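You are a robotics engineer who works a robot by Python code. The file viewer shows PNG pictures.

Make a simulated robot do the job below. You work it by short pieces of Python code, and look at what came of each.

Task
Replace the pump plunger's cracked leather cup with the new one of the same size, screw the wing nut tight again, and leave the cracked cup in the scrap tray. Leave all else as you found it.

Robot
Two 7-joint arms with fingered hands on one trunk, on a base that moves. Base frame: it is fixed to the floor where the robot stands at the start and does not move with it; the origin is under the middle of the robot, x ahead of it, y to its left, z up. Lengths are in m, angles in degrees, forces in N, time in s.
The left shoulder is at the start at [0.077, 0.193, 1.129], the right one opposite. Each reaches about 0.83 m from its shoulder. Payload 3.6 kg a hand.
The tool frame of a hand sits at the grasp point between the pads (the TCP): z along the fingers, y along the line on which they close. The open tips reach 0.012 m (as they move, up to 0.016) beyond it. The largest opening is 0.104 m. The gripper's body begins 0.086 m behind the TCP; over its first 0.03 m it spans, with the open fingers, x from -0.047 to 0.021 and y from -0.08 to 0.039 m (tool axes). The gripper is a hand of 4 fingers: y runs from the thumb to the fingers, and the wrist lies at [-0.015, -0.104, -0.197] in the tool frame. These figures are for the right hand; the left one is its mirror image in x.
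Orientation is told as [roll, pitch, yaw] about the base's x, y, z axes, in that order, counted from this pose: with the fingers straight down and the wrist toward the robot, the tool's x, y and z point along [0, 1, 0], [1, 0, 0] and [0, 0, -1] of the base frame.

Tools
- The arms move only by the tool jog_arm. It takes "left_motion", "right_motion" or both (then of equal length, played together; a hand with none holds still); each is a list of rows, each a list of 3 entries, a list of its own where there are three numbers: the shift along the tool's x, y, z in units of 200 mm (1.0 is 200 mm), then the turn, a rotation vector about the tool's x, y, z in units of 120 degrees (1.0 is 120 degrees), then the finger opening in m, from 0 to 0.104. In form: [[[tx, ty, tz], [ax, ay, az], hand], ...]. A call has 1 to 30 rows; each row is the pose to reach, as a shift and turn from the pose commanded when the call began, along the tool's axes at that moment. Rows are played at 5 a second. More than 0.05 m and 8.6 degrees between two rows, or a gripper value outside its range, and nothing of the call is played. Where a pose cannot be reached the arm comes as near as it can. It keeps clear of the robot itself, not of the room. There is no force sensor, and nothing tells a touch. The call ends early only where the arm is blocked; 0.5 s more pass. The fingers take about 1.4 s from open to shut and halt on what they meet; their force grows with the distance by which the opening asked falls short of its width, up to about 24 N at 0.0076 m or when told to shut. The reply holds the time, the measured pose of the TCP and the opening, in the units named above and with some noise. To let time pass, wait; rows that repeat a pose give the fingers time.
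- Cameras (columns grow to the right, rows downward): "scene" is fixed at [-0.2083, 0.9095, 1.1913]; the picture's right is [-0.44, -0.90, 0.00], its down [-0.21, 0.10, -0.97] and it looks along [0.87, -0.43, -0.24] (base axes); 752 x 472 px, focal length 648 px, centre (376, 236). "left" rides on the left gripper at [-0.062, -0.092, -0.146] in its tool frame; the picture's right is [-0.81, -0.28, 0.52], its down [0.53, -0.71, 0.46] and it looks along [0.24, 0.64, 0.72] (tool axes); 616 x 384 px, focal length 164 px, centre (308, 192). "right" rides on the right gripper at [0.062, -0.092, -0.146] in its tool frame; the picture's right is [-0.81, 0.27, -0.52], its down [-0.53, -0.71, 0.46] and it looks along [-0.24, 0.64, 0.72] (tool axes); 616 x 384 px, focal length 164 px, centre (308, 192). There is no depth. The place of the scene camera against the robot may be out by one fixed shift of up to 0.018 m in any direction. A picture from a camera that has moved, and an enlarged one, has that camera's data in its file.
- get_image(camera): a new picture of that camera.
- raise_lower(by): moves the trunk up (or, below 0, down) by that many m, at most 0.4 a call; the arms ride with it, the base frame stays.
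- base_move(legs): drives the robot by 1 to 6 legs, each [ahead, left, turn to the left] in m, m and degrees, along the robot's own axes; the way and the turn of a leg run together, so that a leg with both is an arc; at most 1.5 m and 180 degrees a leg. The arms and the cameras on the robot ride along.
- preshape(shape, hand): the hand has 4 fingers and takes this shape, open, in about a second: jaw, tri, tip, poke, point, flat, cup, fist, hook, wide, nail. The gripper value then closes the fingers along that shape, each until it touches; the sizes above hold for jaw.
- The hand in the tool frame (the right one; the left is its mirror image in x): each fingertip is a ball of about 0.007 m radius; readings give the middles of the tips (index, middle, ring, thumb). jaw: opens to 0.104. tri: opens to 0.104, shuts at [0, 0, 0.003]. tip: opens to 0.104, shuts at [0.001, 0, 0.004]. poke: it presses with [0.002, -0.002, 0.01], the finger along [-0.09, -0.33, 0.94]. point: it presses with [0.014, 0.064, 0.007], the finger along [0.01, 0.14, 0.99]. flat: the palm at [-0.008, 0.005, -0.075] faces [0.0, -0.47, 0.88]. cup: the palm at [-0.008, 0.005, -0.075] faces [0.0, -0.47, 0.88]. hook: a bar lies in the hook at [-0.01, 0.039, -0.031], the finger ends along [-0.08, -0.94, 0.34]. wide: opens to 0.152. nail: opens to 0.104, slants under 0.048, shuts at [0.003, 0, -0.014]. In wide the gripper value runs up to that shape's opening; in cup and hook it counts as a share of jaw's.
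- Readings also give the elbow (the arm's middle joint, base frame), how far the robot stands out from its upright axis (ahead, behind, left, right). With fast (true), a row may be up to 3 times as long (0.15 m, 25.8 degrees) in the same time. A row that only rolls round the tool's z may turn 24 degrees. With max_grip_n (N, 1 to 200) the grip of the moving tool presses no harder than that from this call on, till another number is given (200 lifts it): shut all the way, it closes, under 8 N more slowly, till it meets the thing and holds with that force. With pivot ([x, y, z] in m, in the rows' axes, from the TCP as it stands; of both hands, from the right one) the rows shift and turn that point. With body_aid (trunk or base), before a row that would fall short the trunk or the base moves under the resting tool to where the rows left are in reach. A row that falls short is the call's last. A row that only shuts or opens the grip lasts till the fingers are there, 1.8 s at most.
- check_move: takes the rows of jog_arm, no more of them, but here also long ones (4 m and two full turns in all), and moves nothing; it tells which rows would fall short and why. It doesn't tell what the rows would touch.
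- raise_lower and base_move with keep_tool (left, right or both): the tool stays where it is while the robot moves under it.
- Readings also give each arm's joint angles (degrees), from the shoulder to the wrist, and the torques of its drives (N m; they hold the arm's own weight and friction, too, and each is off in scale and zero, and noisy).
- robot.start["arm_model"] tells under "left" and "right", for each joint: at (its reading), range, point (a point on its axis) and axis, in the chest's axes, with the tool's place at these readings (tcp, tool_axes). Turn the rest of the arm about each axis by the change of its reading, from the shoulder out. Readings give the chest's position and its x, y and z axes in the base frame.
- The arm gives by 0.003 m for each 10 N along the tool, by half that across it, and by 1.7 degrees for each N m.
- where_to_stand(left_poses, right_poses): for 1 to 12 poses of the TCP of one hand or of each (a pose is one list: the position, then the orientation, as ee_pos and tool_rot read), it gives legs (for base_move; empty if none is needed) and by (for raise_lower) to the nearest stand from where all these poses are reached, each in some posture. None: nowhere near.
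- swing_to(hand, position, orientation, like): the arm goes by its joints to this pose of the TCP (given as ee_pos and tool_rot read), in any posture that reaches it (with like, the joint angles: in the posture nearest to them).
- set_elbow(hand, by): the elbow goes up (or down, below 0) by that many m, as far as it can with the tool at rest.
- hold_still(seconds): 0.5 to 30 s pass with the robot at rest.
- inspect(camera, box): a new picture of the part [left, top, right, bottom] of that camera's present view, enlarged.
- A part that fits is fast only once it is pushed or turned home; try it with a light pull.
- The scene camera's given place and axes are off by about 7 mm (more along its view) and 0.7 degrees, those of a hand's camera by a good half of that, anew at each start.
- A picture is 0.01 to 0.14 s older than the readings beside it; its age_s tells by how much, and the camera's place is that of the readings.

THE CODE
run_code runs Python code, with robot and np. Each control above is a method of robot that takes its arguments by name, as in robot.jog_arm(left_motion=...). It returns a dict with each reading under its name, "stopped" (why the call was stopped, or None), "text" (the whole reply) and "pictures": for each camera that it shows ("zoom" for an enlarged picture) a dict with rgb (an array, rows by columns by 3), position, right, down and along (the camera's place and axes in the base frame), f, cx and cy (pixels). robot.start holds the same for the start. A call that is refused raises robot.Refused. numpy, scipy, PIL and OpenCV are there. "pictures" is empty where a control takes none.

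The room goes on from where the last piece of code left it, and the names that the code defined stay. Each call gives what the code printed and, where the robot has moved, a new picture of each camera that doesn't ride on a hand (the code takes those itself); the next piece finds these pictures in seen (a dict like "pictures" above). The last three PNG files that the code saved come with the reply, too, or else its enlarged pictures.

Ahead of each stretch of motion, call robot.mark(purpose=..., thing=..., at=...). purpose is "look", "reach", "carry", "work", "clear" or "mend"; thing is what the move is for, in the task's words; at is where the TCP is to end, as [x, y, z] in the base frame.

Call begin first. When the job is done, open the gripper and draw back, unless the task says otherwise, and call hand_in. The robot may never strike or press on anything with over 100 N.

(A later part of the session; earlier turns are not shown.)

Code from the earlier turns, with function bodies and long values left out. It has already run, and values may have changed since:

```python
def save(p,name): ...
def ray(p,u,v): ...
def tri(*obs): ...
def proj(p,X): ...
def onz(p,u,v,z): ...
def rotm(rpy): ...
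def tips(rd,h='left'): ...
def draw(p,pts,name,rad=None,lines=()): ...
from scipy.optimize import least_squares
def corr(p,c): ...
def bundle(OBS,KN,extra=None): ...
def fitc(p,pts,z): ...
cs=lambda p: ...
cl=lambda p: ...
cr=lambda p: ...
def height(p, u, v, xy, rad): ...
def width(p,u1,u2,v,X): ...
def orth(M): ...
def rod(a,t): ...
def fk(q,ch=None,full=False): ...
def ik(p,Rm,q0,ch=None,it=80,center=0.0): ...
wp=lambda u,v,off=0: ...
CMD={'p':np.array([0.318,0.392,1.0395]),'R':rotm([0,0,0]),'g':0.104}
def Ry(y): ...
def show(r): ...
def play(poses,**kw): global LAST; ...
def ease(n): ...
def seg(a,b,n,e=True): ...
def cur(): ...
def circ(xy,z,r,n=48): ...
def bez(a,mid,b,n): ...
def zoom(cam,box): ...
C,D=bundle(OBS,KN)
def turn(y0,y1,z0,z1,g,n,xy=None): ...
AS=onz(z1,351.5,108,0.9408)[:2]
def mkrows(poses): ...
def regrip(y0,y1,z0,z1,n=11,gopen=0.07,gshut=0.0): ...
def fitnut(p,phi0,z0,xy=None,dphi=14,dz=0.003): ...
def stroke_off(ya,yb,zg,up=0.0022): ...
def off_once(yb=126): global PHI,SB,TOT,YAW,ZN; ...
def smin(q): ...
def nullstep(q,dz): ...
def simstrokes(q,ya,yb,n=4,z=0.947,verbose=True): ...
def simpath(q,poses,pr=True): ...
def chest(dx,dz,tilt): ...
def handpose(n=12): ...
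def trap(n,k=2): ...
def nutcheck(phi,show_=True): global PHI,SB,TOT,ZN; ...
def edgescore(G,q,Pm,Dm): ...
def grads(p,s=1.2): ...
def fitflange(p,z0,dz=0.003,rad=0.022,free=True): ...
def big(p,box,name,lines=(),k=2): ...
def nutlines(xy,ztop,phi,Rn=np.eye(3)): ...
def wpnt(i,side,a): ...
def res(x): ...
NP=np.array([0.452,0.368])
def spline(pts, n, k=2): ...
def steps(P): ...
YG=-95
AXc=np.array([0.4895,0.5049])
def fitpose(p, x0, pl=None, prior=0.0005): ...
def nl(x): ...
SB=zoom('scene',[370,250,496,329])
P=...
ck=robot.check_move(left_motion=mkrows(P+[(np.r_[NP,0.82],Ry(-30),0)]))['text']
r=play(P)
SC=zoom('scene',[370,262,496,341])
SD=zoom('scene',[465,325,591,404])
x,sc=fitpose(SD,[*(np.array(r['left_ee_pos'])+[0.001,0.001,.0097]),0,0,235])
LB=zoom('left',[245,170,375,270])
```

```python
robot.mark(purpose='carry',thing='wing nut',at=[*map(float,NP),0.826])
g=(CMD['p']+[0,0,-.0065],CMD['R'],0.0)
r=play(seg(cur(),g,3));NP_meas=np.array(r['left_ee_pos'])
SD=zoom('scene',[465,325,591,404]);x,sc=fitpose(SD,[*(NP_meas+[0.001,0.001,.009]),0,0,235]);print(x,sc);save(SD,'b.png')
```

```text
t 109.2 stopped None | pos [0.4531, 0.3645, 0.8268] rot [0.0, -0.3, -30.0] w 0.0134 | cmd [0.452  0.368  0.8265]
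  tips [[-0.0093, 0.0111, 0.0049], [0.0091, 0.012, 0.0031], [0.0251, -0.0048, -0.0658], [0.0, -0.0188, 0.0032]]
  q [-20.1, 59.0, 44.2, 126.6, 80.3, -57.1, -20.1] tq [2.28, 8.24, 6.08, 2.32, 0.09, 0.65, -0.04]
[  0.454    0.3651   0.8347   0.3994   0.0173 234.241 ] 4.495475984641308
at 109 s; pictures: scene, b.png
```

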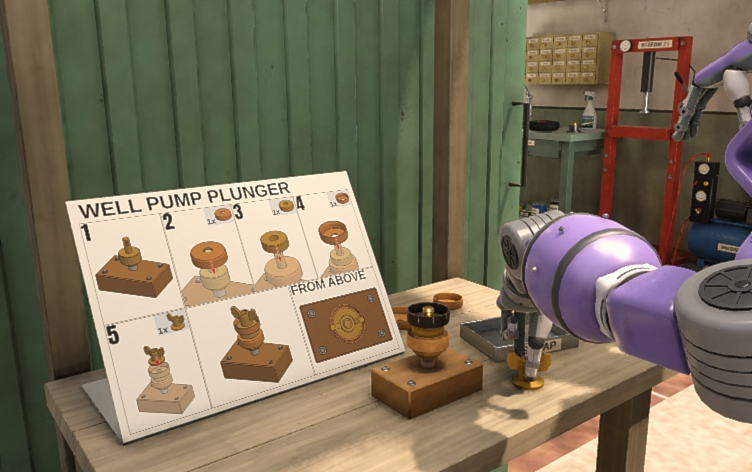

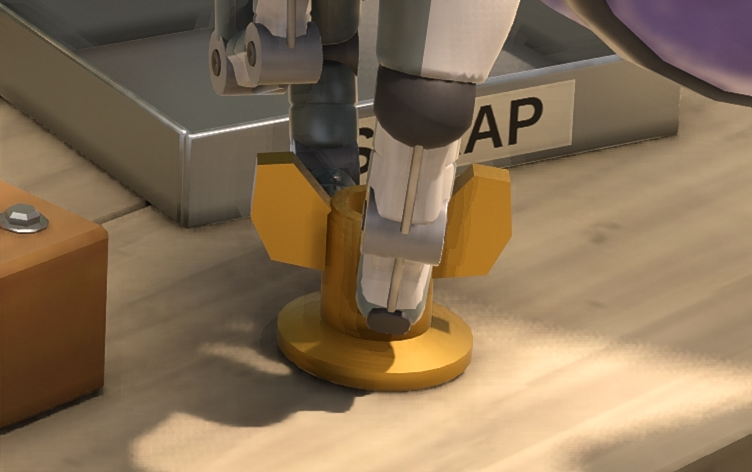

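```python
NPcmd=CMD['p'].copy()
robot.mark(purpose='clear',thing='wing nut',at=[*map(float,NP),0.87])
P=[(CMD['p'],CMD['R'],0.04)]
r=play(P)
robot.mark(purpose='reach',thing='cracked cup',at=[*map(float,AXc),0.915])
P=spline([(CMD['p'],-30,0.04),(np.r_[NP,0.87],-30,0.05),(np.r_[0.462,0.40,0.94],-22,0.07),(np.r_[0.484,0.485,0.958],-5,0.078),(np.r_[AXc,0.936],0,0.078)],12)
steps(P);simpath(r['left_joint angles'],P)
ck=robot.check_move(left_motion=mkrows(P))['text'];print(ck);assert ck.startswith('every')
r=play(P);T=tips(r)
SA=zoom('scene',[370,262,496,341]);draw(cs(SA),T,'a.png',.007,[circ(AS,.9178,.028)])
SD=zoom('scene',[465,325,591,404]);xn,sc=fitpose(SD,x);print(xn,sc);draw(cs(SD),[],'b.png',lines=nl(xn))
LA=zoom('left',[245,170,375,270]); draw(cl(LA),T,'c.png',.007,lines=[circ(AS,.9178,.028),circ(AS,.9215,.004)])
```

```text
t 110.6 stopped None | pos [0.4534, 0.3648, 0.8268] rot [0.1, -0.2, -30.0] w 0.0391 | cmd [0.452  0.368  0.8265]
  tips [[-0.0089, 0.0268, 0.0039], [0.0092, 0.027, 0.0044], [0.0256, -0.0075, -0.056], [0.0001, -0.029, 0.0036]]
  q [-20.1, 59.1, 44.2, 126.6, 80.3, -57.1, -20.1] tq [1.67, 7.58, 6.1, 2.85, 0.22, 0.56, 0.03]
rows 12 max shift 0.026 max turn 4.8
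  end [-18.  65.  65. 111.  80. -71.  -1.] max step 4.5 smin 0.089 j6min -75 elbow [0.1098 0.4871 1.0497] 0.0
every row is in reach
left fingertips at the last pose, as now bent (base frame): [[0.517, 0.494, 0.931], [0.517, 0.512, 0.931], [0.483, 0.528, 0.991], [0.461, 0.503, 0.932]]
t 113.5 stopped None | pos [0.49, 0.5035, 0.9352] rot [-0.3, -0.1, 0.2] w 0.0793 | cmd [0.4895 0.5049 0.936 ]
  tips [[-0.0092, 0.0445, 0.0041], [0.009, 0.0456, 0.0041], [0.0256, -0.0075, -0.056], [-0.0005, -0.0463, 0.0034]]
  q [-17.7, 65.4, 64.7, 111.4, 80.0, -70.9, -0.5] tq [2.63, 10.16, 6.62, 1.49, -0.07, 0.71, 0.08]
[  0.4543   0.3655   0.8347   0.1463   0.3002 233.1992] 4.838653451805341
at 113 s; pictures: scene, a.png, b.png, c.png
```

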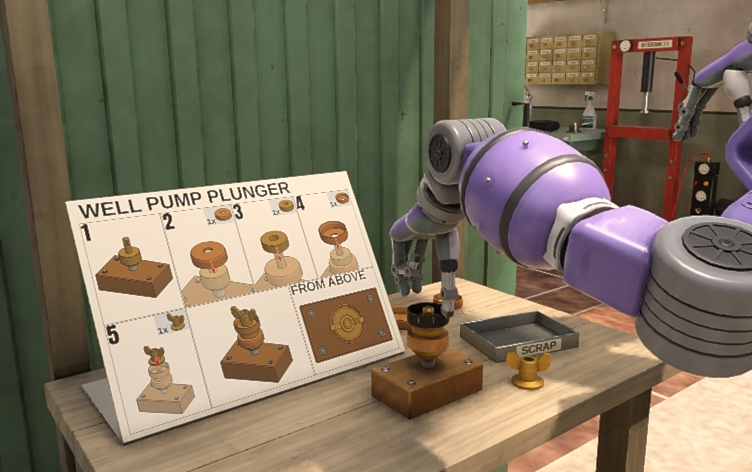

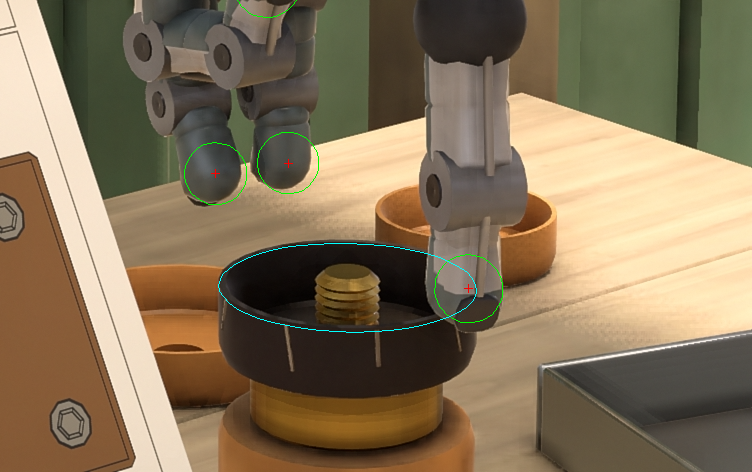

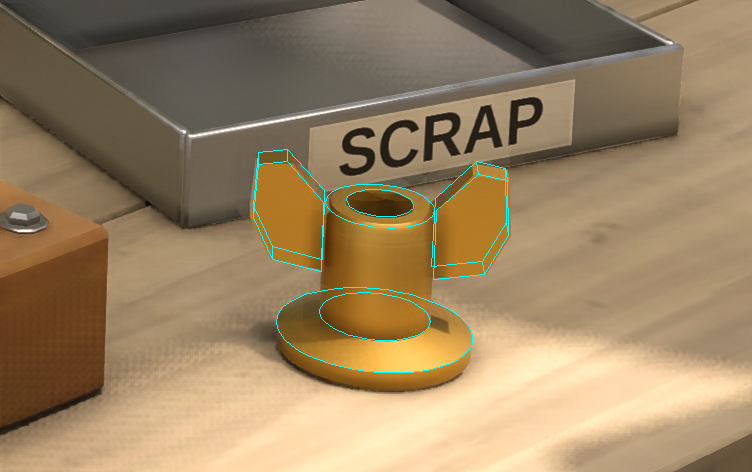

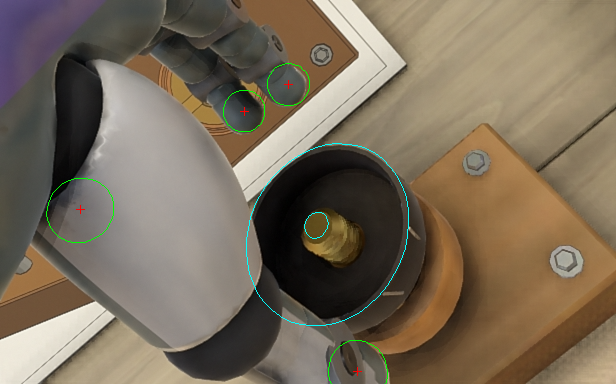

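```python
robot.mark(purpose='reach',thing='cracked cup',at=[*map(float,AXc),0.915])
g=(np.r_[AXc+[0,0.001],0.9155],Ry(0),0.068)
r=play(seg(cur(),g,4)+[(g[0],g[1],0.0)],max_grip_n=10);T=tips(r)
SA=zoom('scene',[370,262,496,341]);draw(cs(SA),T,'a.png',.007,[circ(AS,.9188,.028)])
LA=zoom('left',[245,160,375,260]); draw(cl(LA),T,'c.png',.007,lines=[circ(AS,.9188,.028),circ(AS,.922,.004)])
```

```text
t 115.8 stopped None | pos [0.4911, 0.5039, 0.9142] rot [-0.2, -0.1, 0.2] w 0.0493 | cmd [0.4895 0.5059 0.9155]
  tips [[-0.0089, 0.0299, 0.0048], [0.0096, 0.0312, 0.0042], [0.0251, -0.0071, -0.0572], [0.0005, -0.0336, 0.0036]]
  q [-18.0, 64.4, 61.4, 111.4, 78.5, -67.6, -0.9] tq [2.61, 9.5, 7.16, 1.97, -0.02, 0.82, 0.01]
at 116 s; pictures: scene, a.png, c.png
```

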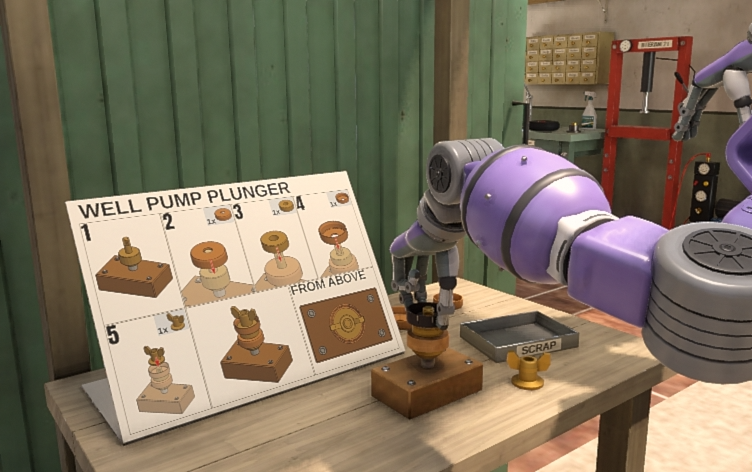

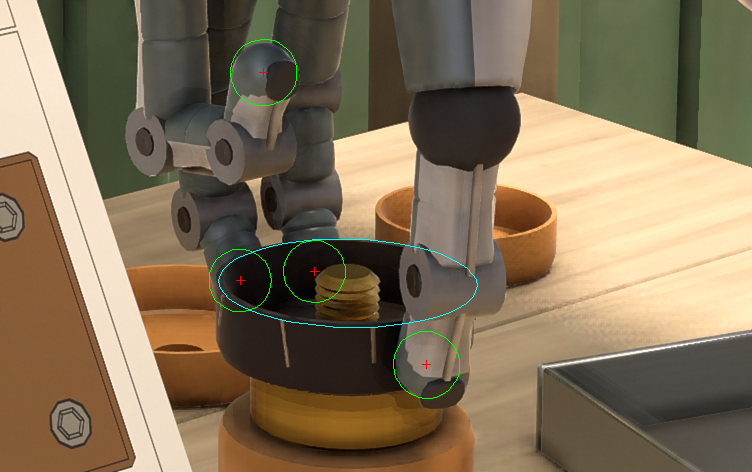

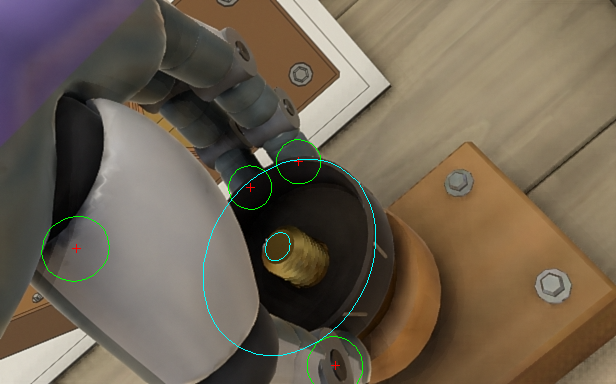

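```python
robot.mark(purpose='carry',thing='cracked cup',at=[0.575,0.29,0.816])
r=play(seg(cur(),(CMD['p']+[-0.0006,-0.0003,.011],Ry(0),0.0),3));T=tips(r)
SA=zoom('scene',[370,250,496,329]);draw(cs(SA),T,'a.png',.007,[circ(AS,r['left_ee_pos'][2]+.0046,.028)])
LA=zoom('left',[255,190,355,252]); draw(cl(LA),[],'c.png')
```

```text
t 116.9 stopped None | pos [0.4902, 0.5038, 0.9275] rot [-0.2, -0.2, 0.2] w 0.0483 | cmd [0.4889 0.5056 0.9265]
  tips [[-0.0089, 0.0299, 0.0048], [0.009, 0.0306, 0.0042], [0.0242, -0.0045, -0.0652], [0.0005, -0.0336, 0.0036]]
  q [-17.6, 64.8, 63.3, 111.5, 79.3, -69.6, -0.8] tq [3.11, 9.41, 6.8, 1.59, 0.03, 0.6, 0.01]
at 117 s; pictures: scene, a.png, c.png
```

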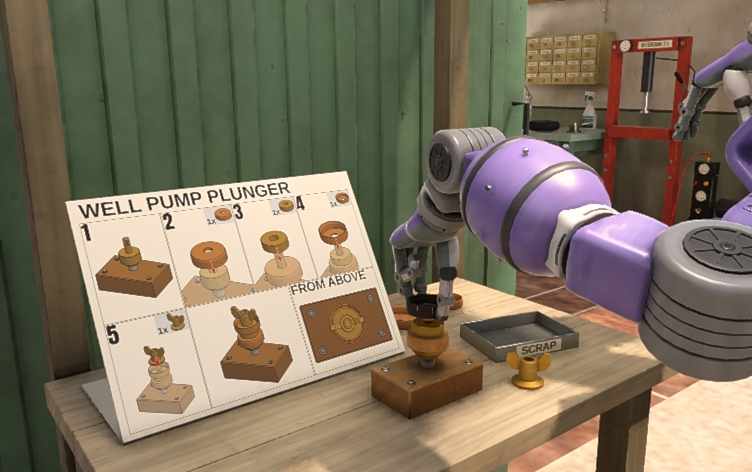

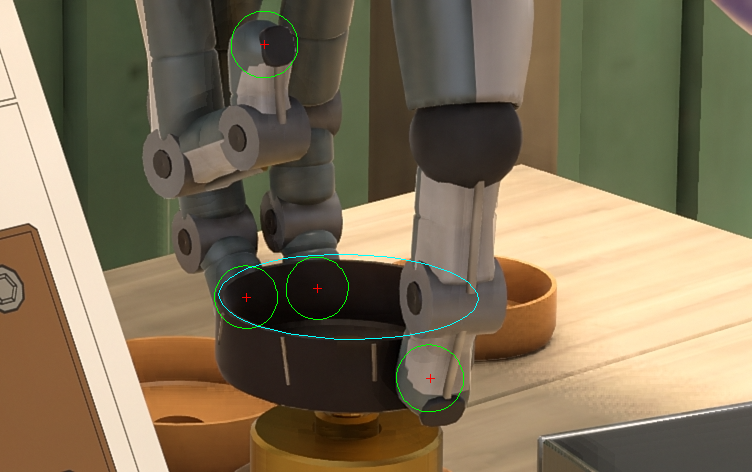

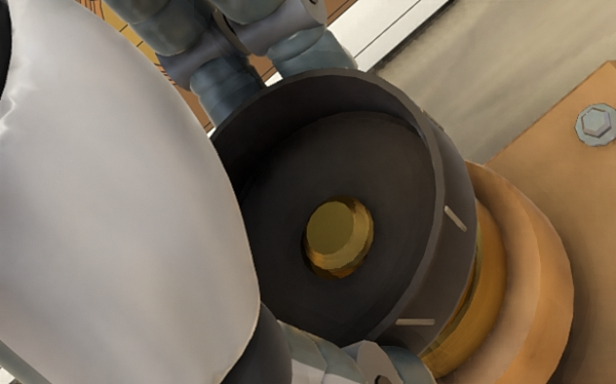

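```python
TR=np.array([0.575,0.288]);CU=D['hS'][:2].copy()
for yt,yc in [(-60,0),(-60,-15),(55,15),(55,30),(55,0)]:
    print(yt,yc)
    P=spline([(CMD['p'],0,0),(np.r_[CMD['p'][:2],0.952],0,0),(np.r_[0.505,0.465,0.958],yt*.2,0),(np.r_[0.56,0.33,0.91],yt*.75,0),(np.r_[TR,0.855],yt*.95,0),(np.r_[TR,0.82],yt,0)],16)
    q=simpath(r['left_joint angles'],P)
    P2=spline([(np.r_[TR,0.82],yt,0),(np.r_[TR,0.86],yt,0),(np.r_[0.68,0.29,0.885],(yt+yc)/2,0),(np.r_[CU,0.85],yc,0),(np.r_[CU,0.81],yc,0)],16)
    q=simpath(q,P2)
    P3=spline([(np.r_[CU,0.81],yc,0),(np.r_[CU,0.85],yc,0),(np.r_[0.62,0.36,0.94],yc/2,0),(np.r_[AXc,0.96],0,0)],16)
    q=simpath(q,P3)
```

```text
-60 0
  end [-39. 108.  44. 103. 124. -35. -55.] max step 6.4 smin 0.059 j6min -74 elbow [0.2964 0.4821 1.1489] 0.0
  end [-42. 147.  28.  71.  94. -16.  47.] max step 12.8 smin 0.026 j6min -41 elbow [0.4455 0.3491 1.1814] 0.0
  end [ 65. 121. -53. 111. 114. -32.  -7.] max step 12.0 smin 0.028 j6min -34 elbow [0.1163 0.4725 1.254 ] 0.0
-60 -15
  end [-39. 108.  44. 103. 124. -35. -55.] max step 6.4 smin 0.059 j6min -74 elbow [0.2964 0.4821 1.1489] 0.0
  end [-48. 141.  39.  66. 122. -19.  -3.] max step 6.3 smin 0.042 j6min -41 elbow [0.4351 0.3712 1.1562] 0.0
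  end [ 61. 122. -52. 111. 118. -29. -10.] max step 9.3 smin 0.036 j6min -29 elbow [0.1218 0.468  1.2661] 0.0
55 15
  end [-45. 126.  49. 122.  51. -84. 132.] max step 15.1 smin 0.107 j6min -85 elbow [0.3802 0.4305 1.1608] 0.0
  end [-53. 139.  54.  73.  65. -40.  69.] max step 8.3 smin 0.057 j6min -87 elbow [0.4328 0.3761 1.1386] 0.0
  end [-14.  66.  66. 111.  81. -76.  -0.] max step 8.3 smin 0.058 j6min -76 elbow [0.1178 0.489  1.0503] 0.0
55 30
  end [-45. 126.  49. 122.  51. -84. 132.] max step 15.1 smin 0.107 j6min -85 elbow [0.3802 0.4305 1.1608] 0.0
  end [-54. 143.  55.  72.  62. -50.  85.] max step 6.9 smin 0.069 j6min -87 elbow [0.4434 0.3606 1.137 ] 0.0
  end [-15.  66.  67. 111.  81. -76.  -0.] max step 9.9 smin 0.07 j6min -76 elbow [0.1175 0.4891 1.051 ] 0.0
55 0
  end [-45. 126.  49. 122.  51. -84. 132.] max step 15.1 smin 0.107 j6min -85 elbow [0.3802 0.4305 1.1608] 0.0
  end [-53. 137.  54.  71.  78. -30.  44.] max step 12.5 smin 0.043 j6min -87 elbow [0.4261 0.3851 1.1376] 0.0
  end [-14.  66.  66. 111.  81. -76.  -0.] max step 7.7 smin 0.045 j6min -76 elbow [0.1185 0.4887 1.0486] 0.0
at 117 s; pictures: none, as the robot has not moved
```

```python
yt=60
P=spline([(CMD['p'],0,0),(np.r_[CMD['p'][:2],0.952],0,0),(np.r_[0.510,0.465,0.958],10,0),(np.r_[0.564,0.33,0.91],45,0),(np.r_[TR,0.858],57,0),(np.r_[TR,0.826],yt,0)],18)
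steps(P);simpath(r['left_joint angles'],P)
ck=robot.check_move(left_motion=mkrows(P+[(np.r_[TR,0.81],Ry(yt),0)]))['text'];print(ck);assert ck.startswith('every')
robot.mark(purpose='carry',thing='cracked cup',at=[*map(float,TR),0.815])
r=play(P);T=tips(r)
SA=zoom('scene',[458,285,584,364]);draw(cs(SA),T,'a.png',.007)
LA=zoom('left',[200,130,420,300]); draw(cl(LA),T,'c.png',.007,[np.array([D[k] for k in('t1','t2','t3','t4','t1')])])
SC=zoom('scene',[370,282,496,361]);save(SC,'b.png')
```

```text
rows 18 max shift 0.0252 max turn 5.5
  end [-44. 127.  50. 121.  54. -87. 135.] max step 12.8 smin 0.107 j6min -88 elbow [0.3854 0.4257 1.1633] 0.0
every row is in reach
left fingertips at the last pose, as now bent (base frame): [[0.599, 0.307, 0.806], [0.584, 0.316, 0.806], [0.552, 0.294, 0.875], [0.559, 0.256, 0.807]]
t 120.9 stopped None | pos [0.5794, 0.2868, 0.8252] rot [-0.6, 0.3, 60.1] w 0.0481 | cmd [0.575 0.288 0.826]
  tips [[-0.0089, 0.0299, 0.0048], [0.0091, 0.0311, 0.0044], [0.0256, -0.0049, -0.0658], [0.0005, -0.0336, 0.0036]]
  q [-45.1, 127.5, 50.6, 120.2, 54.2, -85.9, 135.5] tq [13.36, 1.39, 5.47, 0.29, -0.65, -0.51, 0.04]
at 121 s; pictures: scene, a.png, c.png, b.png
```

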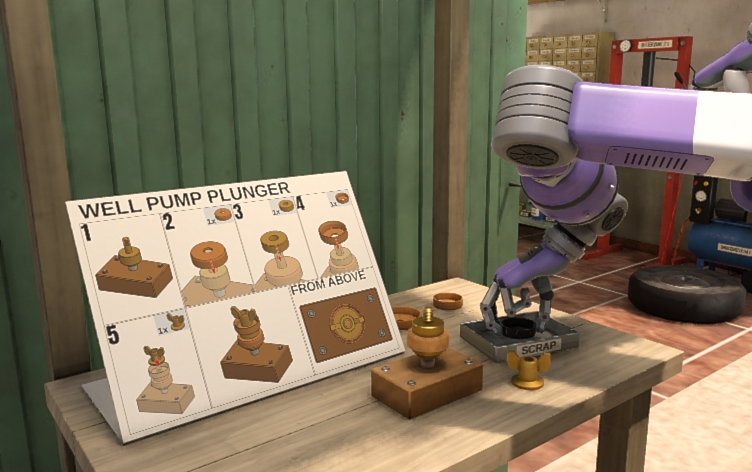

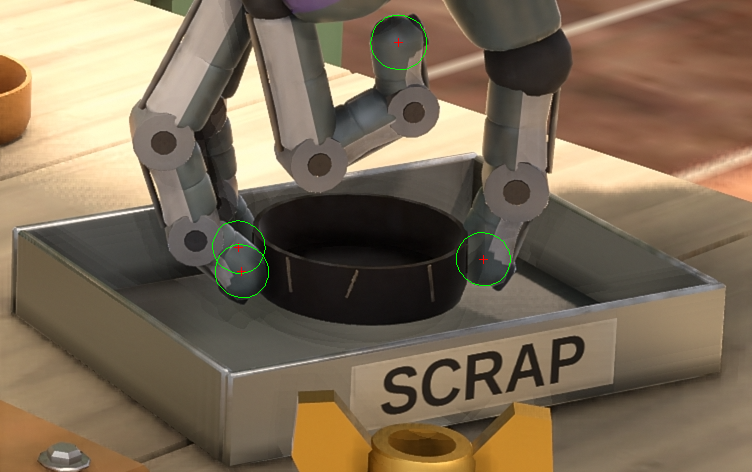

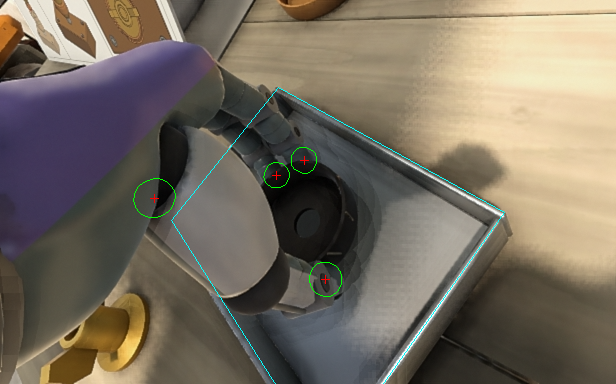

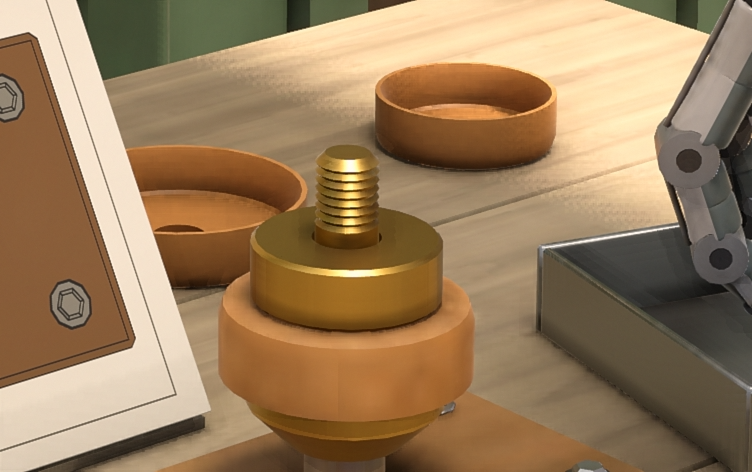

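```python
g=(CMD['p']+[-.003,0,-.0105],CMD['R'],0.0)
r=play(seg(cur(),g,3));T=tips(r)
SA=zoom('scene',[458,285,584,364]);draw(cs(SA),T,'a.png',.007)
LA=zoom('left',[245,170,375,270]); save(LA,'c.png')
```

```text
t 121.9 stopped None | pos [0.575, 0.2856, 0.8151] rot [-0.6, 0.3, 60.1] w 0.0481 | cmd [0.572  0.288  0.8155]
  tips [[-0.0089, 0.0299, 0.0048], [0.0091, 0.0311, 0.0044], [0.0256, -0.0049, -0.0658], [0.0005, -0.0336, 0.0036]]
  q [-46.3, 127.8, 50.0, 120.3, 52.9, -85.4, 136.9] tq [12.28, 1.21, 5.16, -0.17, -0.61, -0.36, -0.02]
at 122 s; pictures: scene, a.png, c.png
```

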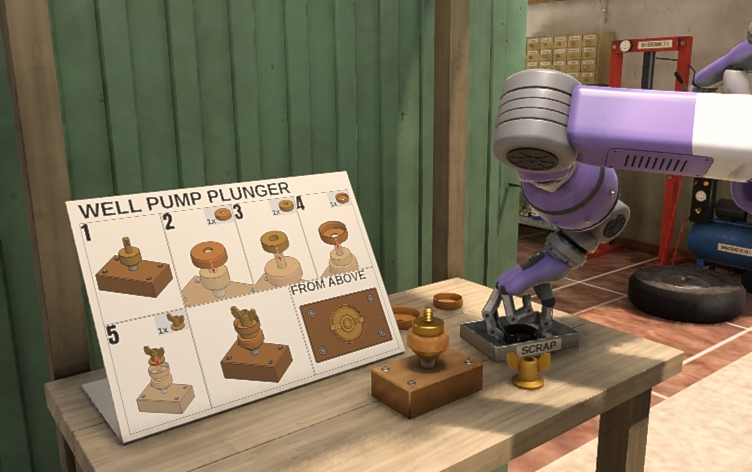

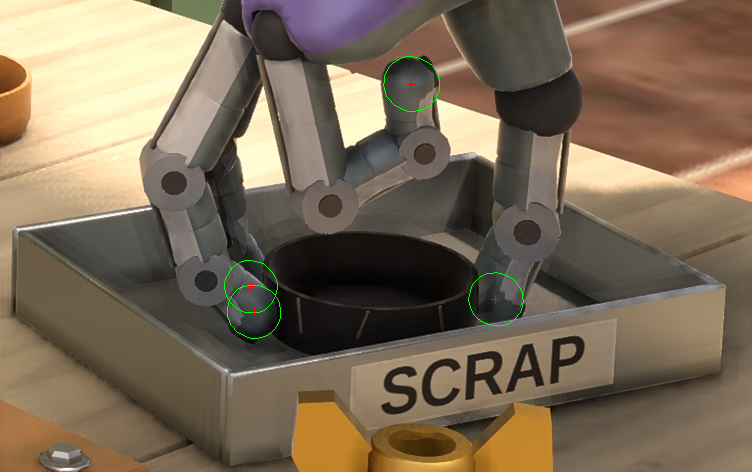

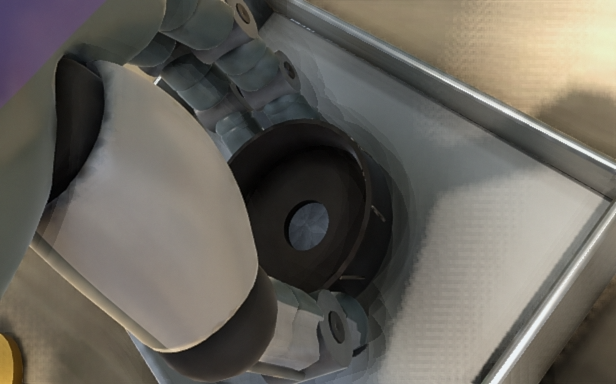

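```python
robot.mark(purpose='clear',thing='cracked cup',at=[*map(float,TR),0.86])
r=play([(CMD['p'],CMD['R'],0.066)])
yc=22;CUc=CU+[-0.003,0.002]
P=spline([(CMD['p'],yt,0.066),(np.r_[CMD['p'][:2],0.855],yt,0.066),(np.r_[0.63,0.29,0.882],50,0.075),(np.r_[0.745,0.295,0.872],28,0.08),(np.r_[CUc,0.838],yc,0.08)],14)
steps(P);simpath(r['left_joint angles'],P)
ck=robot.check_move(left_motion=mkrows(P+[(np.r_[CUc,0.81],Ry(yc),0.08)]))['text'];print(ck);assert ck.startswith('every')
robot.mark(purpose='reach',thing='new cup',at=[*map(float,CU),0.813])
r=play(P);T=tips(r)
SA=zoom('scene',[385,250,511,329]);draw(cs(SA),T,'a.png',.007,[circ(CU,0.8148,.028)])
LA=zoom('left',[245,170,375,270]); draw(cl(LA),T,'c.png',.007,[circ(CU,0.8148,.028),circ(CU,0.8015,.0076)])
SC=zoom('scene',[458,295,584,374]);save(SC,'b.png')
```

```text
t 123.4 stopped None | pos [0.5748, 0.286, 0.815] rot [-0.6, 0.3, 60.1] w 0.0663 | cmd [0.572  0.288  0.8155]
  tips [[-0.0089, 0.0393, 0.0031], [0.009, 0.0441, 0.0047], [0.0249, -0.0062, -0.0561], [0.0, -0.0419, 0.0029]]
  q [-46.3, 127.8, 50.0, 120.3, 52.9, -85.4, 136.9] tq [12.66, 1.88, 5.43, 0.25, -0.5, -0.44, 0.0]
rows 14 max shift 0.0264 max turn 4.4
  end [-50. 139.  55.  76.  65. -47.  75.] max step 6.9 smin 0.067 j6min -89 elbow [0.4304 0.3782 1.153 ] 0.0
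every row is in reach
left fingertips at the last pose, as now bent (base frame): [[0.817, 0.302, 0.807], [0.814, 0.32, 0.807], [0.76, 0.316, 0.867], [0.737, 0.279, 0.808]]
t 126.7 stopped None | pos [0.7754, 0.2947, 0.8378] rot [-0.3, 0.2, 22.0] w 0.0773 | cmd [0.775  0.2968 0.838 ]
  tips [[-0.0081, 0.0471, 0.004], [0.0092, 0.0473, 0.004], [0.0249, -0.0062, -0.0561], [-0.0001, -0.0475, 0.0027]]
  q [-48.9, 139.1, 54.6, 76.3, 65.6, -46.9, 75.4] tq [17.84, 0.9, 5.84, -1.74, -0.56, 0.26, 0.06]
at 127 s; pictures: scene, a.png, c.png, b.png
```

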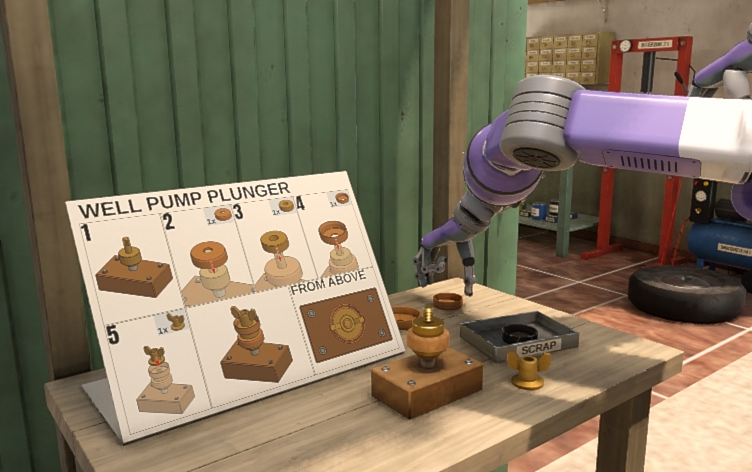

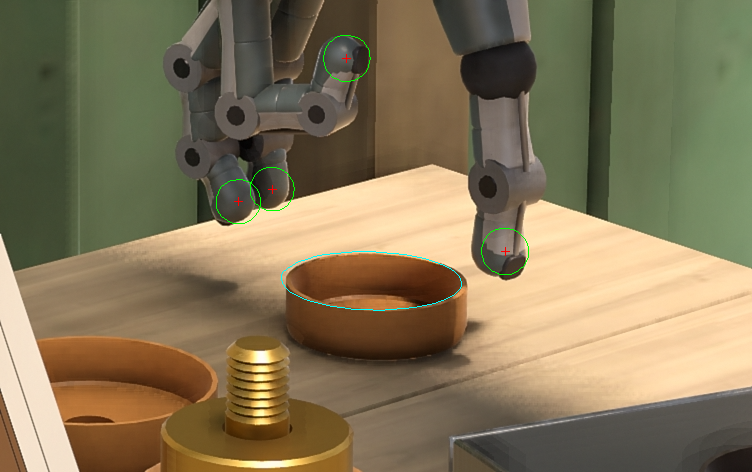

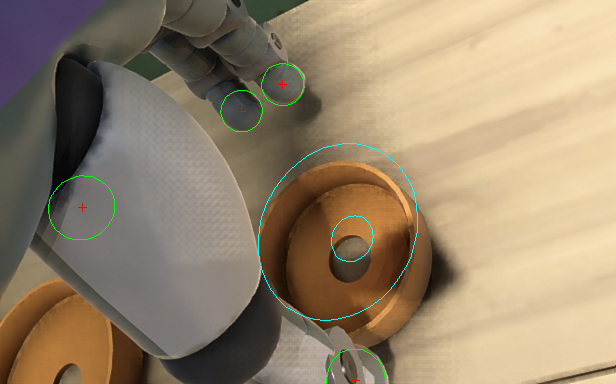

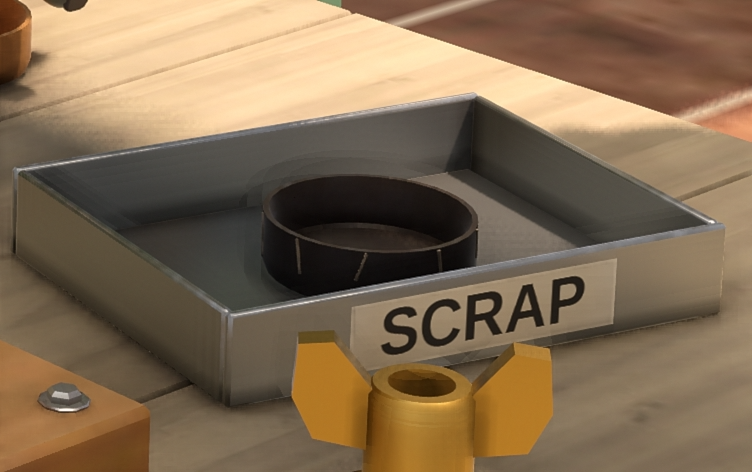

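```python
from scipy.optimize import minimize
def fitring(views,x0,rad=0.0281,fitr=False):
    Gs={sg:[grads(p,sg) for p in views] for sg in (3,1.2)};x=np.r_[x0,rad]
    a=np.linspace(0,2*np.pi,120,endpoint=False);U=np.c_[np.cos(a),np.sin(a),0*a];V=np.c_[-np.sin(a),np.cos(a),0*a]
    for sg in (3,1.2):
        def cost(y):
            y=y/1000;rr=y[3] if fitr else rad
            return -sum(edgescore(G,p,y[:3]+U*(rr-d),V*rr) for G,p in zip(Gs[sg],views) for d in (0,0.002))
        x=minimize(cost,x*1000,method='Powell',options=dict(xtol=.02)).x/1000
    return x
print(tri((cs(SA),376,282),(cl(LA),340,250)),onz(cl(LA),350,258,0.8025))
x=fitring([cs(SA),cl(LA)],[0.771,0.297,0.8155]);print(x)
draw(cs(SA),[],'a.png',lines=[circ(x[:2],x[2],.028),circ(x[:2],x[2]-.016,.027)]);draw(cl(LA),[],'c.png',lines=[circ(x[:2],x[2],.028),circ(x[:2],x[2]-.013,.0076)])
```

```text
(array([0.7721, 0.2944, 0.8145]), [0.0024, 0.0024]) [0.7713 0.295  0.8025]
[0.7728 0.2963 0.8162 0.0281]
at 127 s; pictures: a.png, c.png
```

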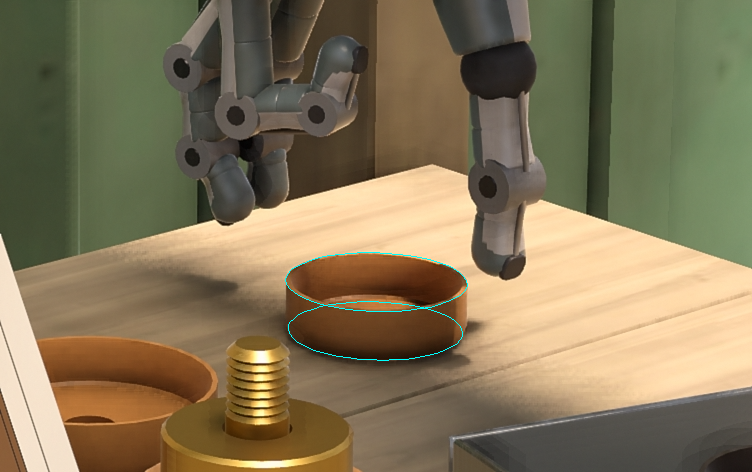

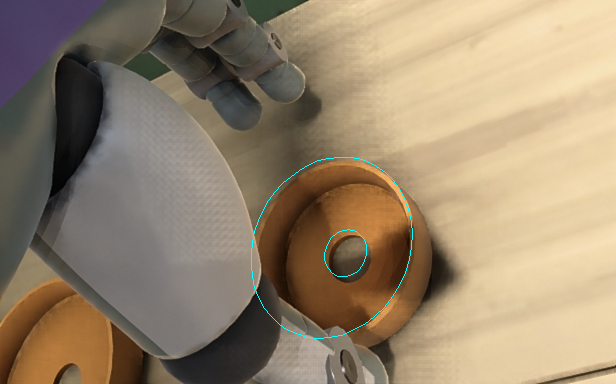

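```python
g=(CMD['p']+(np.array([0.7722,0.2952,0.8135])-np.array(r['left_ee_pos'])),Ry(yc),0.068)
robot.mark(purpose='reach',thing='new cup',at=[0.772,0.295,0.8135])
r=play(seg(cur(),g,4)+[(g[0],g[1],0.0)],max_grip_n=10);T=tips(r)
SA=zoom('scene',[385,250,511,329]);draw(cs(SA),T,'a.png',.007)
LA=zoom('left',[245,170,375,270]); draw(cl(LA),T,'c.png',.007)
```

```text
t 129.2 stopped None | pos [0.7732, 0.2949, 0.8148] rot [-0.4, 0.2, 22.2] w 0.0497 | cmd [0.7718 0.2973 0.8137]
  tips [[-0.0075, 0.0312, 0.0039], [0.0096, 0.0322, 0.0039], [0.0248, -0.0069, -0.0568], [0.0003, -0.0327, 0.0029]]
  q [-51.3, 139.6, 53.8, 75.7, 63.1, -45.0, 78.1] tq [17.73, 1.16, 5.72, -1.97, -0.54, 0.15, 0.02]
at 129 s; pictures: scene, a.png, c.png
```

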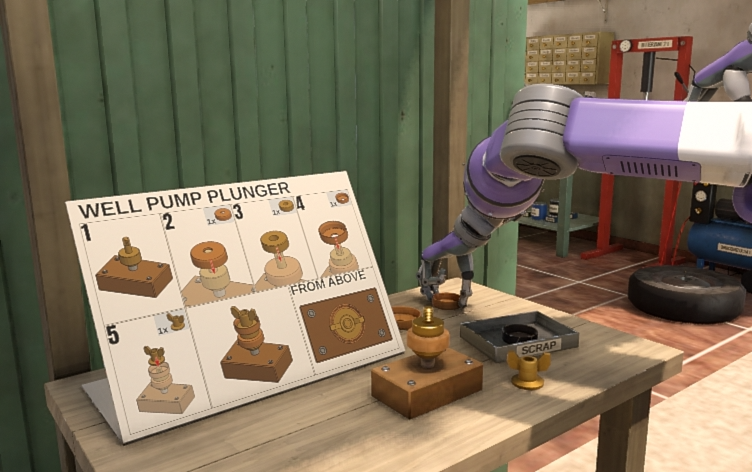

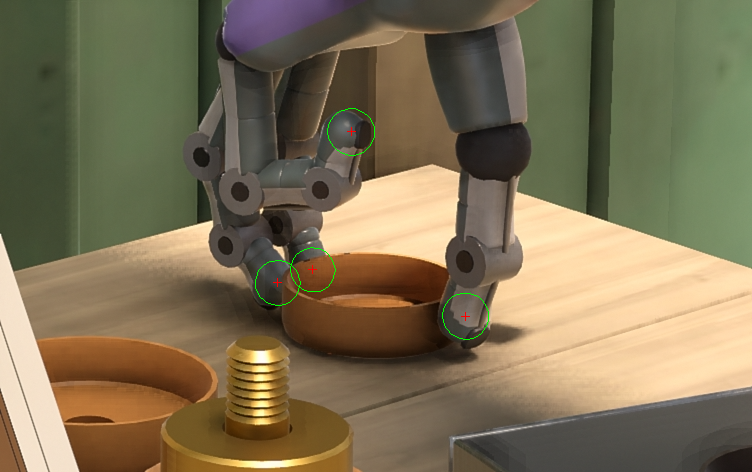

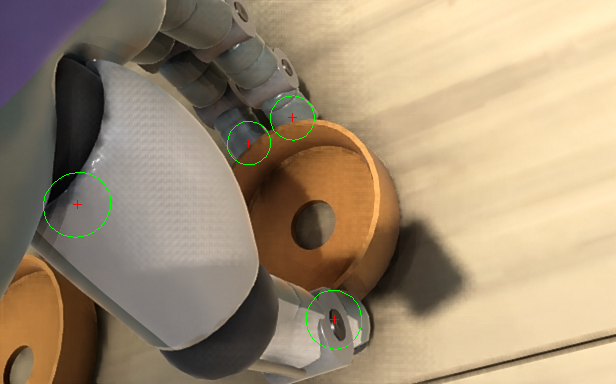

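```python
P=spline([(CMD['p'],yc,0),(np.r_[CMD['p'][:2]+[-.004,0],0.848],yc,0),(np.r_[0.70,0.315,0.90],yc,0),(np.r_[0.58,0.39,0.95],yc,0),(np.r_[0.503,0.488,0.96],yc,0),(np.r_[AXc,0.944],yc,0)],19)
steps(P);simpath(r['left_joint angles'],P)
ck=robot.check_move(left_motion=mkrows(P))['text'];print(ck);assert ck.startswith('every')
robot.mark(purpose='carry',thing='new cup',at=[*map(float,AXc),0.917])
r=play(P);T=tips(r)
SA=zoom('scene',[370,250,496,329])
LA=zoom('left',[255,190,355,252])
x=fitring([cs(SA),cl(LA)],np.array(r['left_ee_pos'])+[-.001,0,.001]);print(x, 'stud',AS)
draw(cs(SA),[],'a.png',lines=[circ(x[:2],x[2],.028),circ(AS,.922,.004)]);draw(cl(LA),[],'c.png',lines=[circ(x[:2],x[2],.028),circ(x[:2],x[2]-.013,.0076),circ(AS,.922,.004)])
```

```text
rows 19 max shift 0.0277 max turn 0.0
  end [-14.  65.  62. 119.  64. -78.  28.] max step 6.7 smin 0.065 j6min -80 elbow [0.1145 0.4865 1.0438] 0.0
every row is in reach
left fingertips at the last pose, as now bent (base frame): [[0.522, 0.507, 0.939], [0.516, 0.523, 0.939], [0.474, 0.524, 1.0], [0.46, 0.491, 0.94]]
t 133.5 stopped None | pos [0.4901, 0.5041, 0.9417] rot [-0.4, 0.2, 22.2] w 0.0482 | cmd [0.4895 0.5049 0.944 ]
  tips [[-0.0083, 0.0302, 0.0041], [0.0081, 0.0314, 0.0039], [0.0251, -0.0049, -0.0662], [-0.0012, -0.033, 0.0028]]
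  q [-18.0, 66.0, 64.4, 119.0, 64.6, -76.1, 29.2] tq [2.75, 9.61, 6.84, 1.7, -0.38, 0.48, 0.05]
[0.4964 0.4999 0.9423 0.0281] stud [0.4896 0.5049]
at 133 s; pictures: scene, a.png, c.png
```

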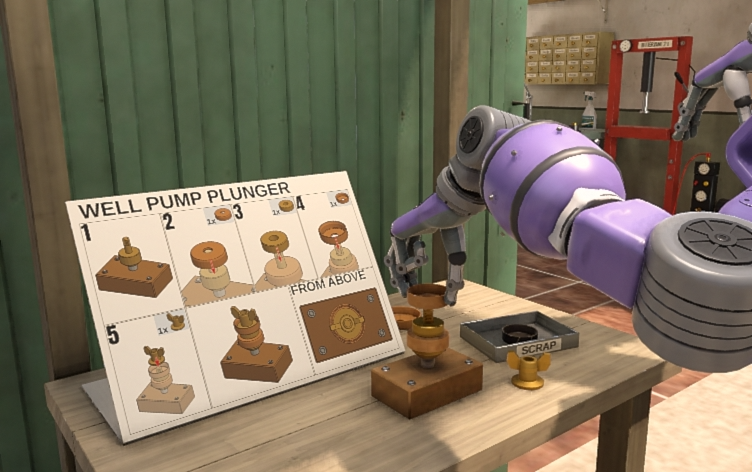

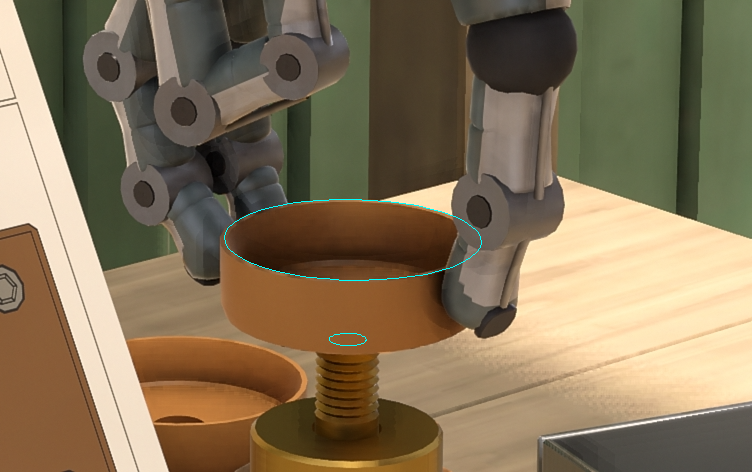

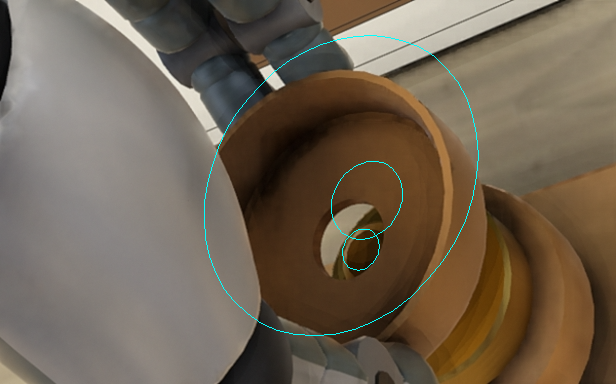

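```python
def ringres(p,c,rad,pts):
    return [np.linalg.norm(onz(p,u,v,c[2])[:2]-c[:2])-rad for u,v in pts]
def res(c):
    o=ringres(cl(LA),c,.0281,[(218,147),(265,96),(330,71),(390,85),(435,125),(453,190),(440,265),(395,325)])
    o+=ringres(cl(LA),c-[0,0,.013],.0076,[(320,245),(357,203),(384,230),(345,280),(331,217),(374,262)])
    o+=list(0.5*np.array(ringres(cs(SA),c,.0281,[(221,240),(345,199),(355,280),(260,208),(430,211),(260,268)])))
    return np.array(o)*1000
s=least_squares(res,np.array(r['left_ee_pos']),x_scale=.001);c=s.x;print(c,s.fun,'offset from stud',c[:2]-AS)
draw(cs(SA),[],'a.png',lines=[circ(c[:2],c[2],.028),circ(c[:2],c[2]-.016,.026),circ(AS,.922,.004),circ(AS,.9025,.021)]);draw(cl(LA),[],'c.png',lines=[circ(c[:2],c[2],.028),circ(c[:2],c[2]-.013,.0076),circ(AS,.922,.004),circ(AS,.9025,.021)])
```

```text
[0.4881 0.5028 0.9448] [-0.7605  0.1688  0.1276 -0.8007 -0.5722 -0.6963 -0.7252 -1.8193 -2.3383 -0.4552  0.5153 -0.1395 -1.8434  0.2517  0.9864  0.5714 -0.7661  1.4127 -0.9321
  0.4293] offset from stud [-0.0014 -0.0021]
at 133 s; pictures: a.png, c.png
```

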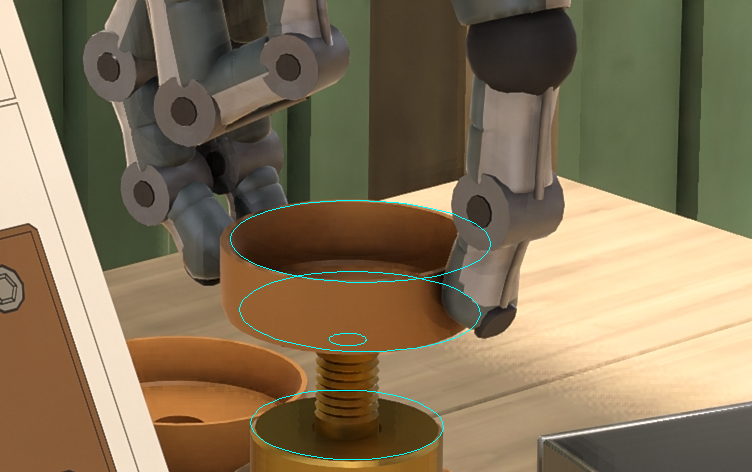

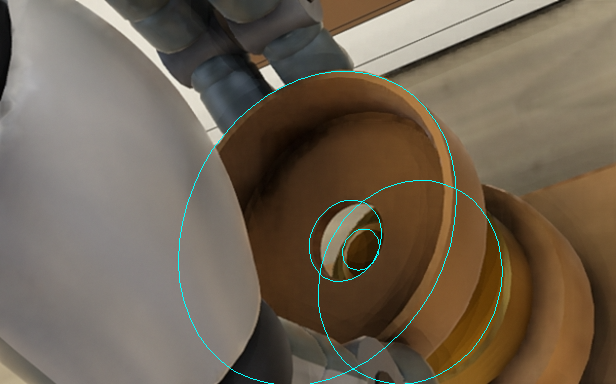

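```python
q=big(cl(LA),(290,180,410,300),'a.png',k=6)
st=onz(cl(LA),363,250,0.922);print('stud',st)
for z in (0.9305,0.9315,0.9325):
    h=onz(cl(LA),352,242,z);print(z,h,(h-st)[:2],'scene right',(h-st)@cs(SA)['right'])
print(fitc(cl(LA),[(218,147),(265,96),(330,71),(390,85),(435,125),(453,190),(440,265),(395,325)],0.9445))
print(fitc(cl(LA),[(320,245),(357,203),(384,230),(345,280),(331,217),(374,262)],0.9315))
```

```text
stud [0.4894 0.5044 0.922 ]
0.9305 [0.488  0.502  0.9305] [-0.0013 -0.0023] scene right 0.002615634384090271
0.9315 [0.4877 0.5014 0.9315] [-0.0017 -0.0029] scene right 0.003283224207282021
0.9325 [0.4873 0.5009 0.9325] [-0.0021 -0.0035] scene right 0.003950814030473672
(array([0.4891, 0.5029]), np.float64(0.054451273819159075))
(array([0.488 , 0.5016]), np.float64(0.01376962428283599))
at 133 s; pictures: a.png
```

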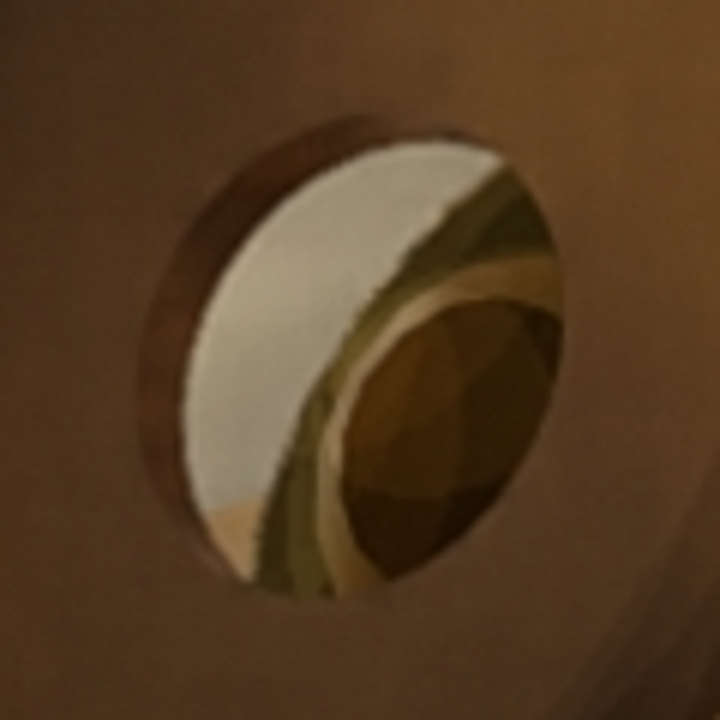

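```python
st=onz(cl(LA),367,253,0.922);h=onz(cl(LA),348.5,239.4,0.9305);dv=(st-cl(LA)['position'])[:2];dv/=np.linalg.norm(dv);pv=np.array([dv[1],-dv[0]])
off=np.linalg.solve(np.array([pv,cs(SA)['right'][:2]]),[(h-st)[:2]@pv,0.0005]);print(off)
off=np.clip(off,-.001,.001)
r=play(seg(cur(),(CMD['p']+np.r_[-off,-.014],CMD['R'],0.0),4));T=tips(r)
SA=zoom('scene',[370,250,496,329]);save(SA,'a.png')
LA=zoom('left',[255,190,355,252]);save(LA,'c.png')
```

```text
[ 0.     -0.0006]
t 134.7 stopped None | pos [0.4895, 0.5029, 0.9311] rot [-0.2, 0.1, 22.1] w 0.0482 | cmd [0.4895 0.5055 0.93  ]
  tips [[-0.0083, 0.0302, 0.0041], [0.0081, 0.0314, 0.0039], [0.0251, -0.0049, -0.0662], [-0.0002, -0.0335, 0.0034]]
  q [-18.4, 65.2, 62.8, 119.6, 63.2, -74.5, 29.7] tq [1.84, 8.48, 5.73, 2.36, 0.15, 0.4, 0.08]
at 135 s; pictures: scene, a.png, c.png
```

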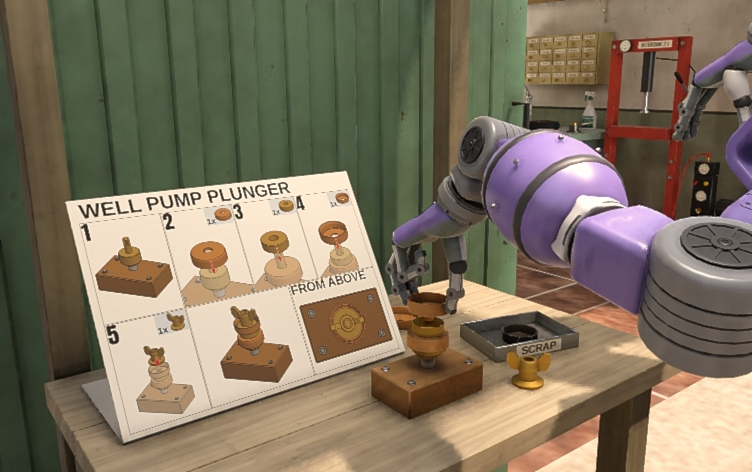

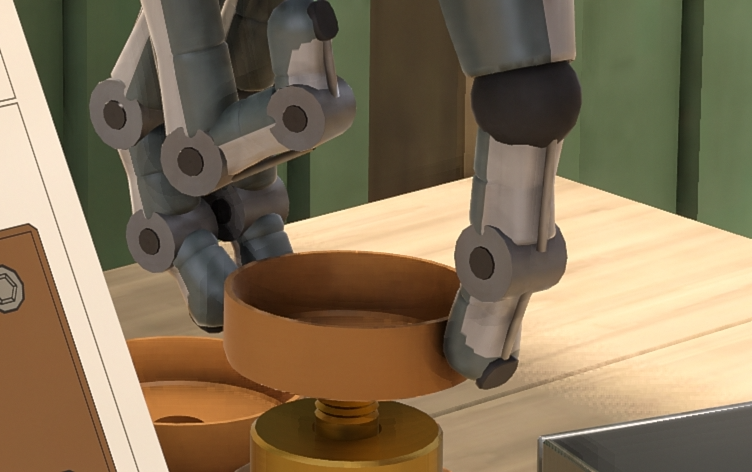

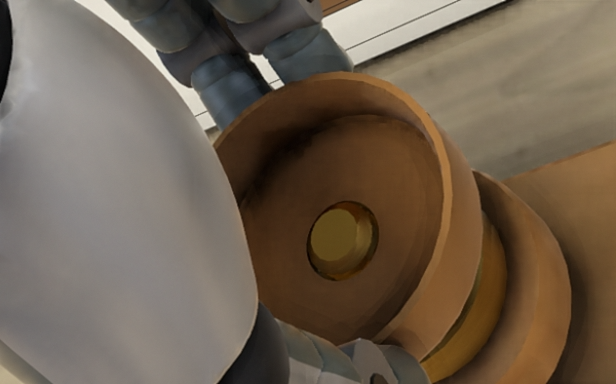

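```python
a=(CMD['p']+[0.0005,0.0013,0],CMD['R'],0.0)
r=play([a]+seg(a,(a[0]+[0,0,-.006],a[1],0.0),2));T=tips(r)
SA=zoom('scene',[370,250,496,329]);save(SA,'a.png')
LA=zoom('left',[255,190,355,252]);save(LA,'c.png')
```

```text
t 135.7 stopped None | pos [0.4918, 0.5034, 0.9255] rot [-0.4, 0.2, 22.1] w 0.0482 | cmd [0.49   0.5068 0.924 ]
  tips [[-0.0091, 0.0296, 0.0042], [0.0081, 0.0314, 0.0039], [0.0251, -0.0049, -0.0662], [0.0007, -0.0337, 0.0036]]
  q [-18.5, 65.2, 61.4, 119.0, 62.6, -73.1, 29.7] tq [2.91, 8.99, 7.12, 1.56, -0.26, 0.52, -0.04]
at 136 s; pictures: scene, a.png, c.png
```

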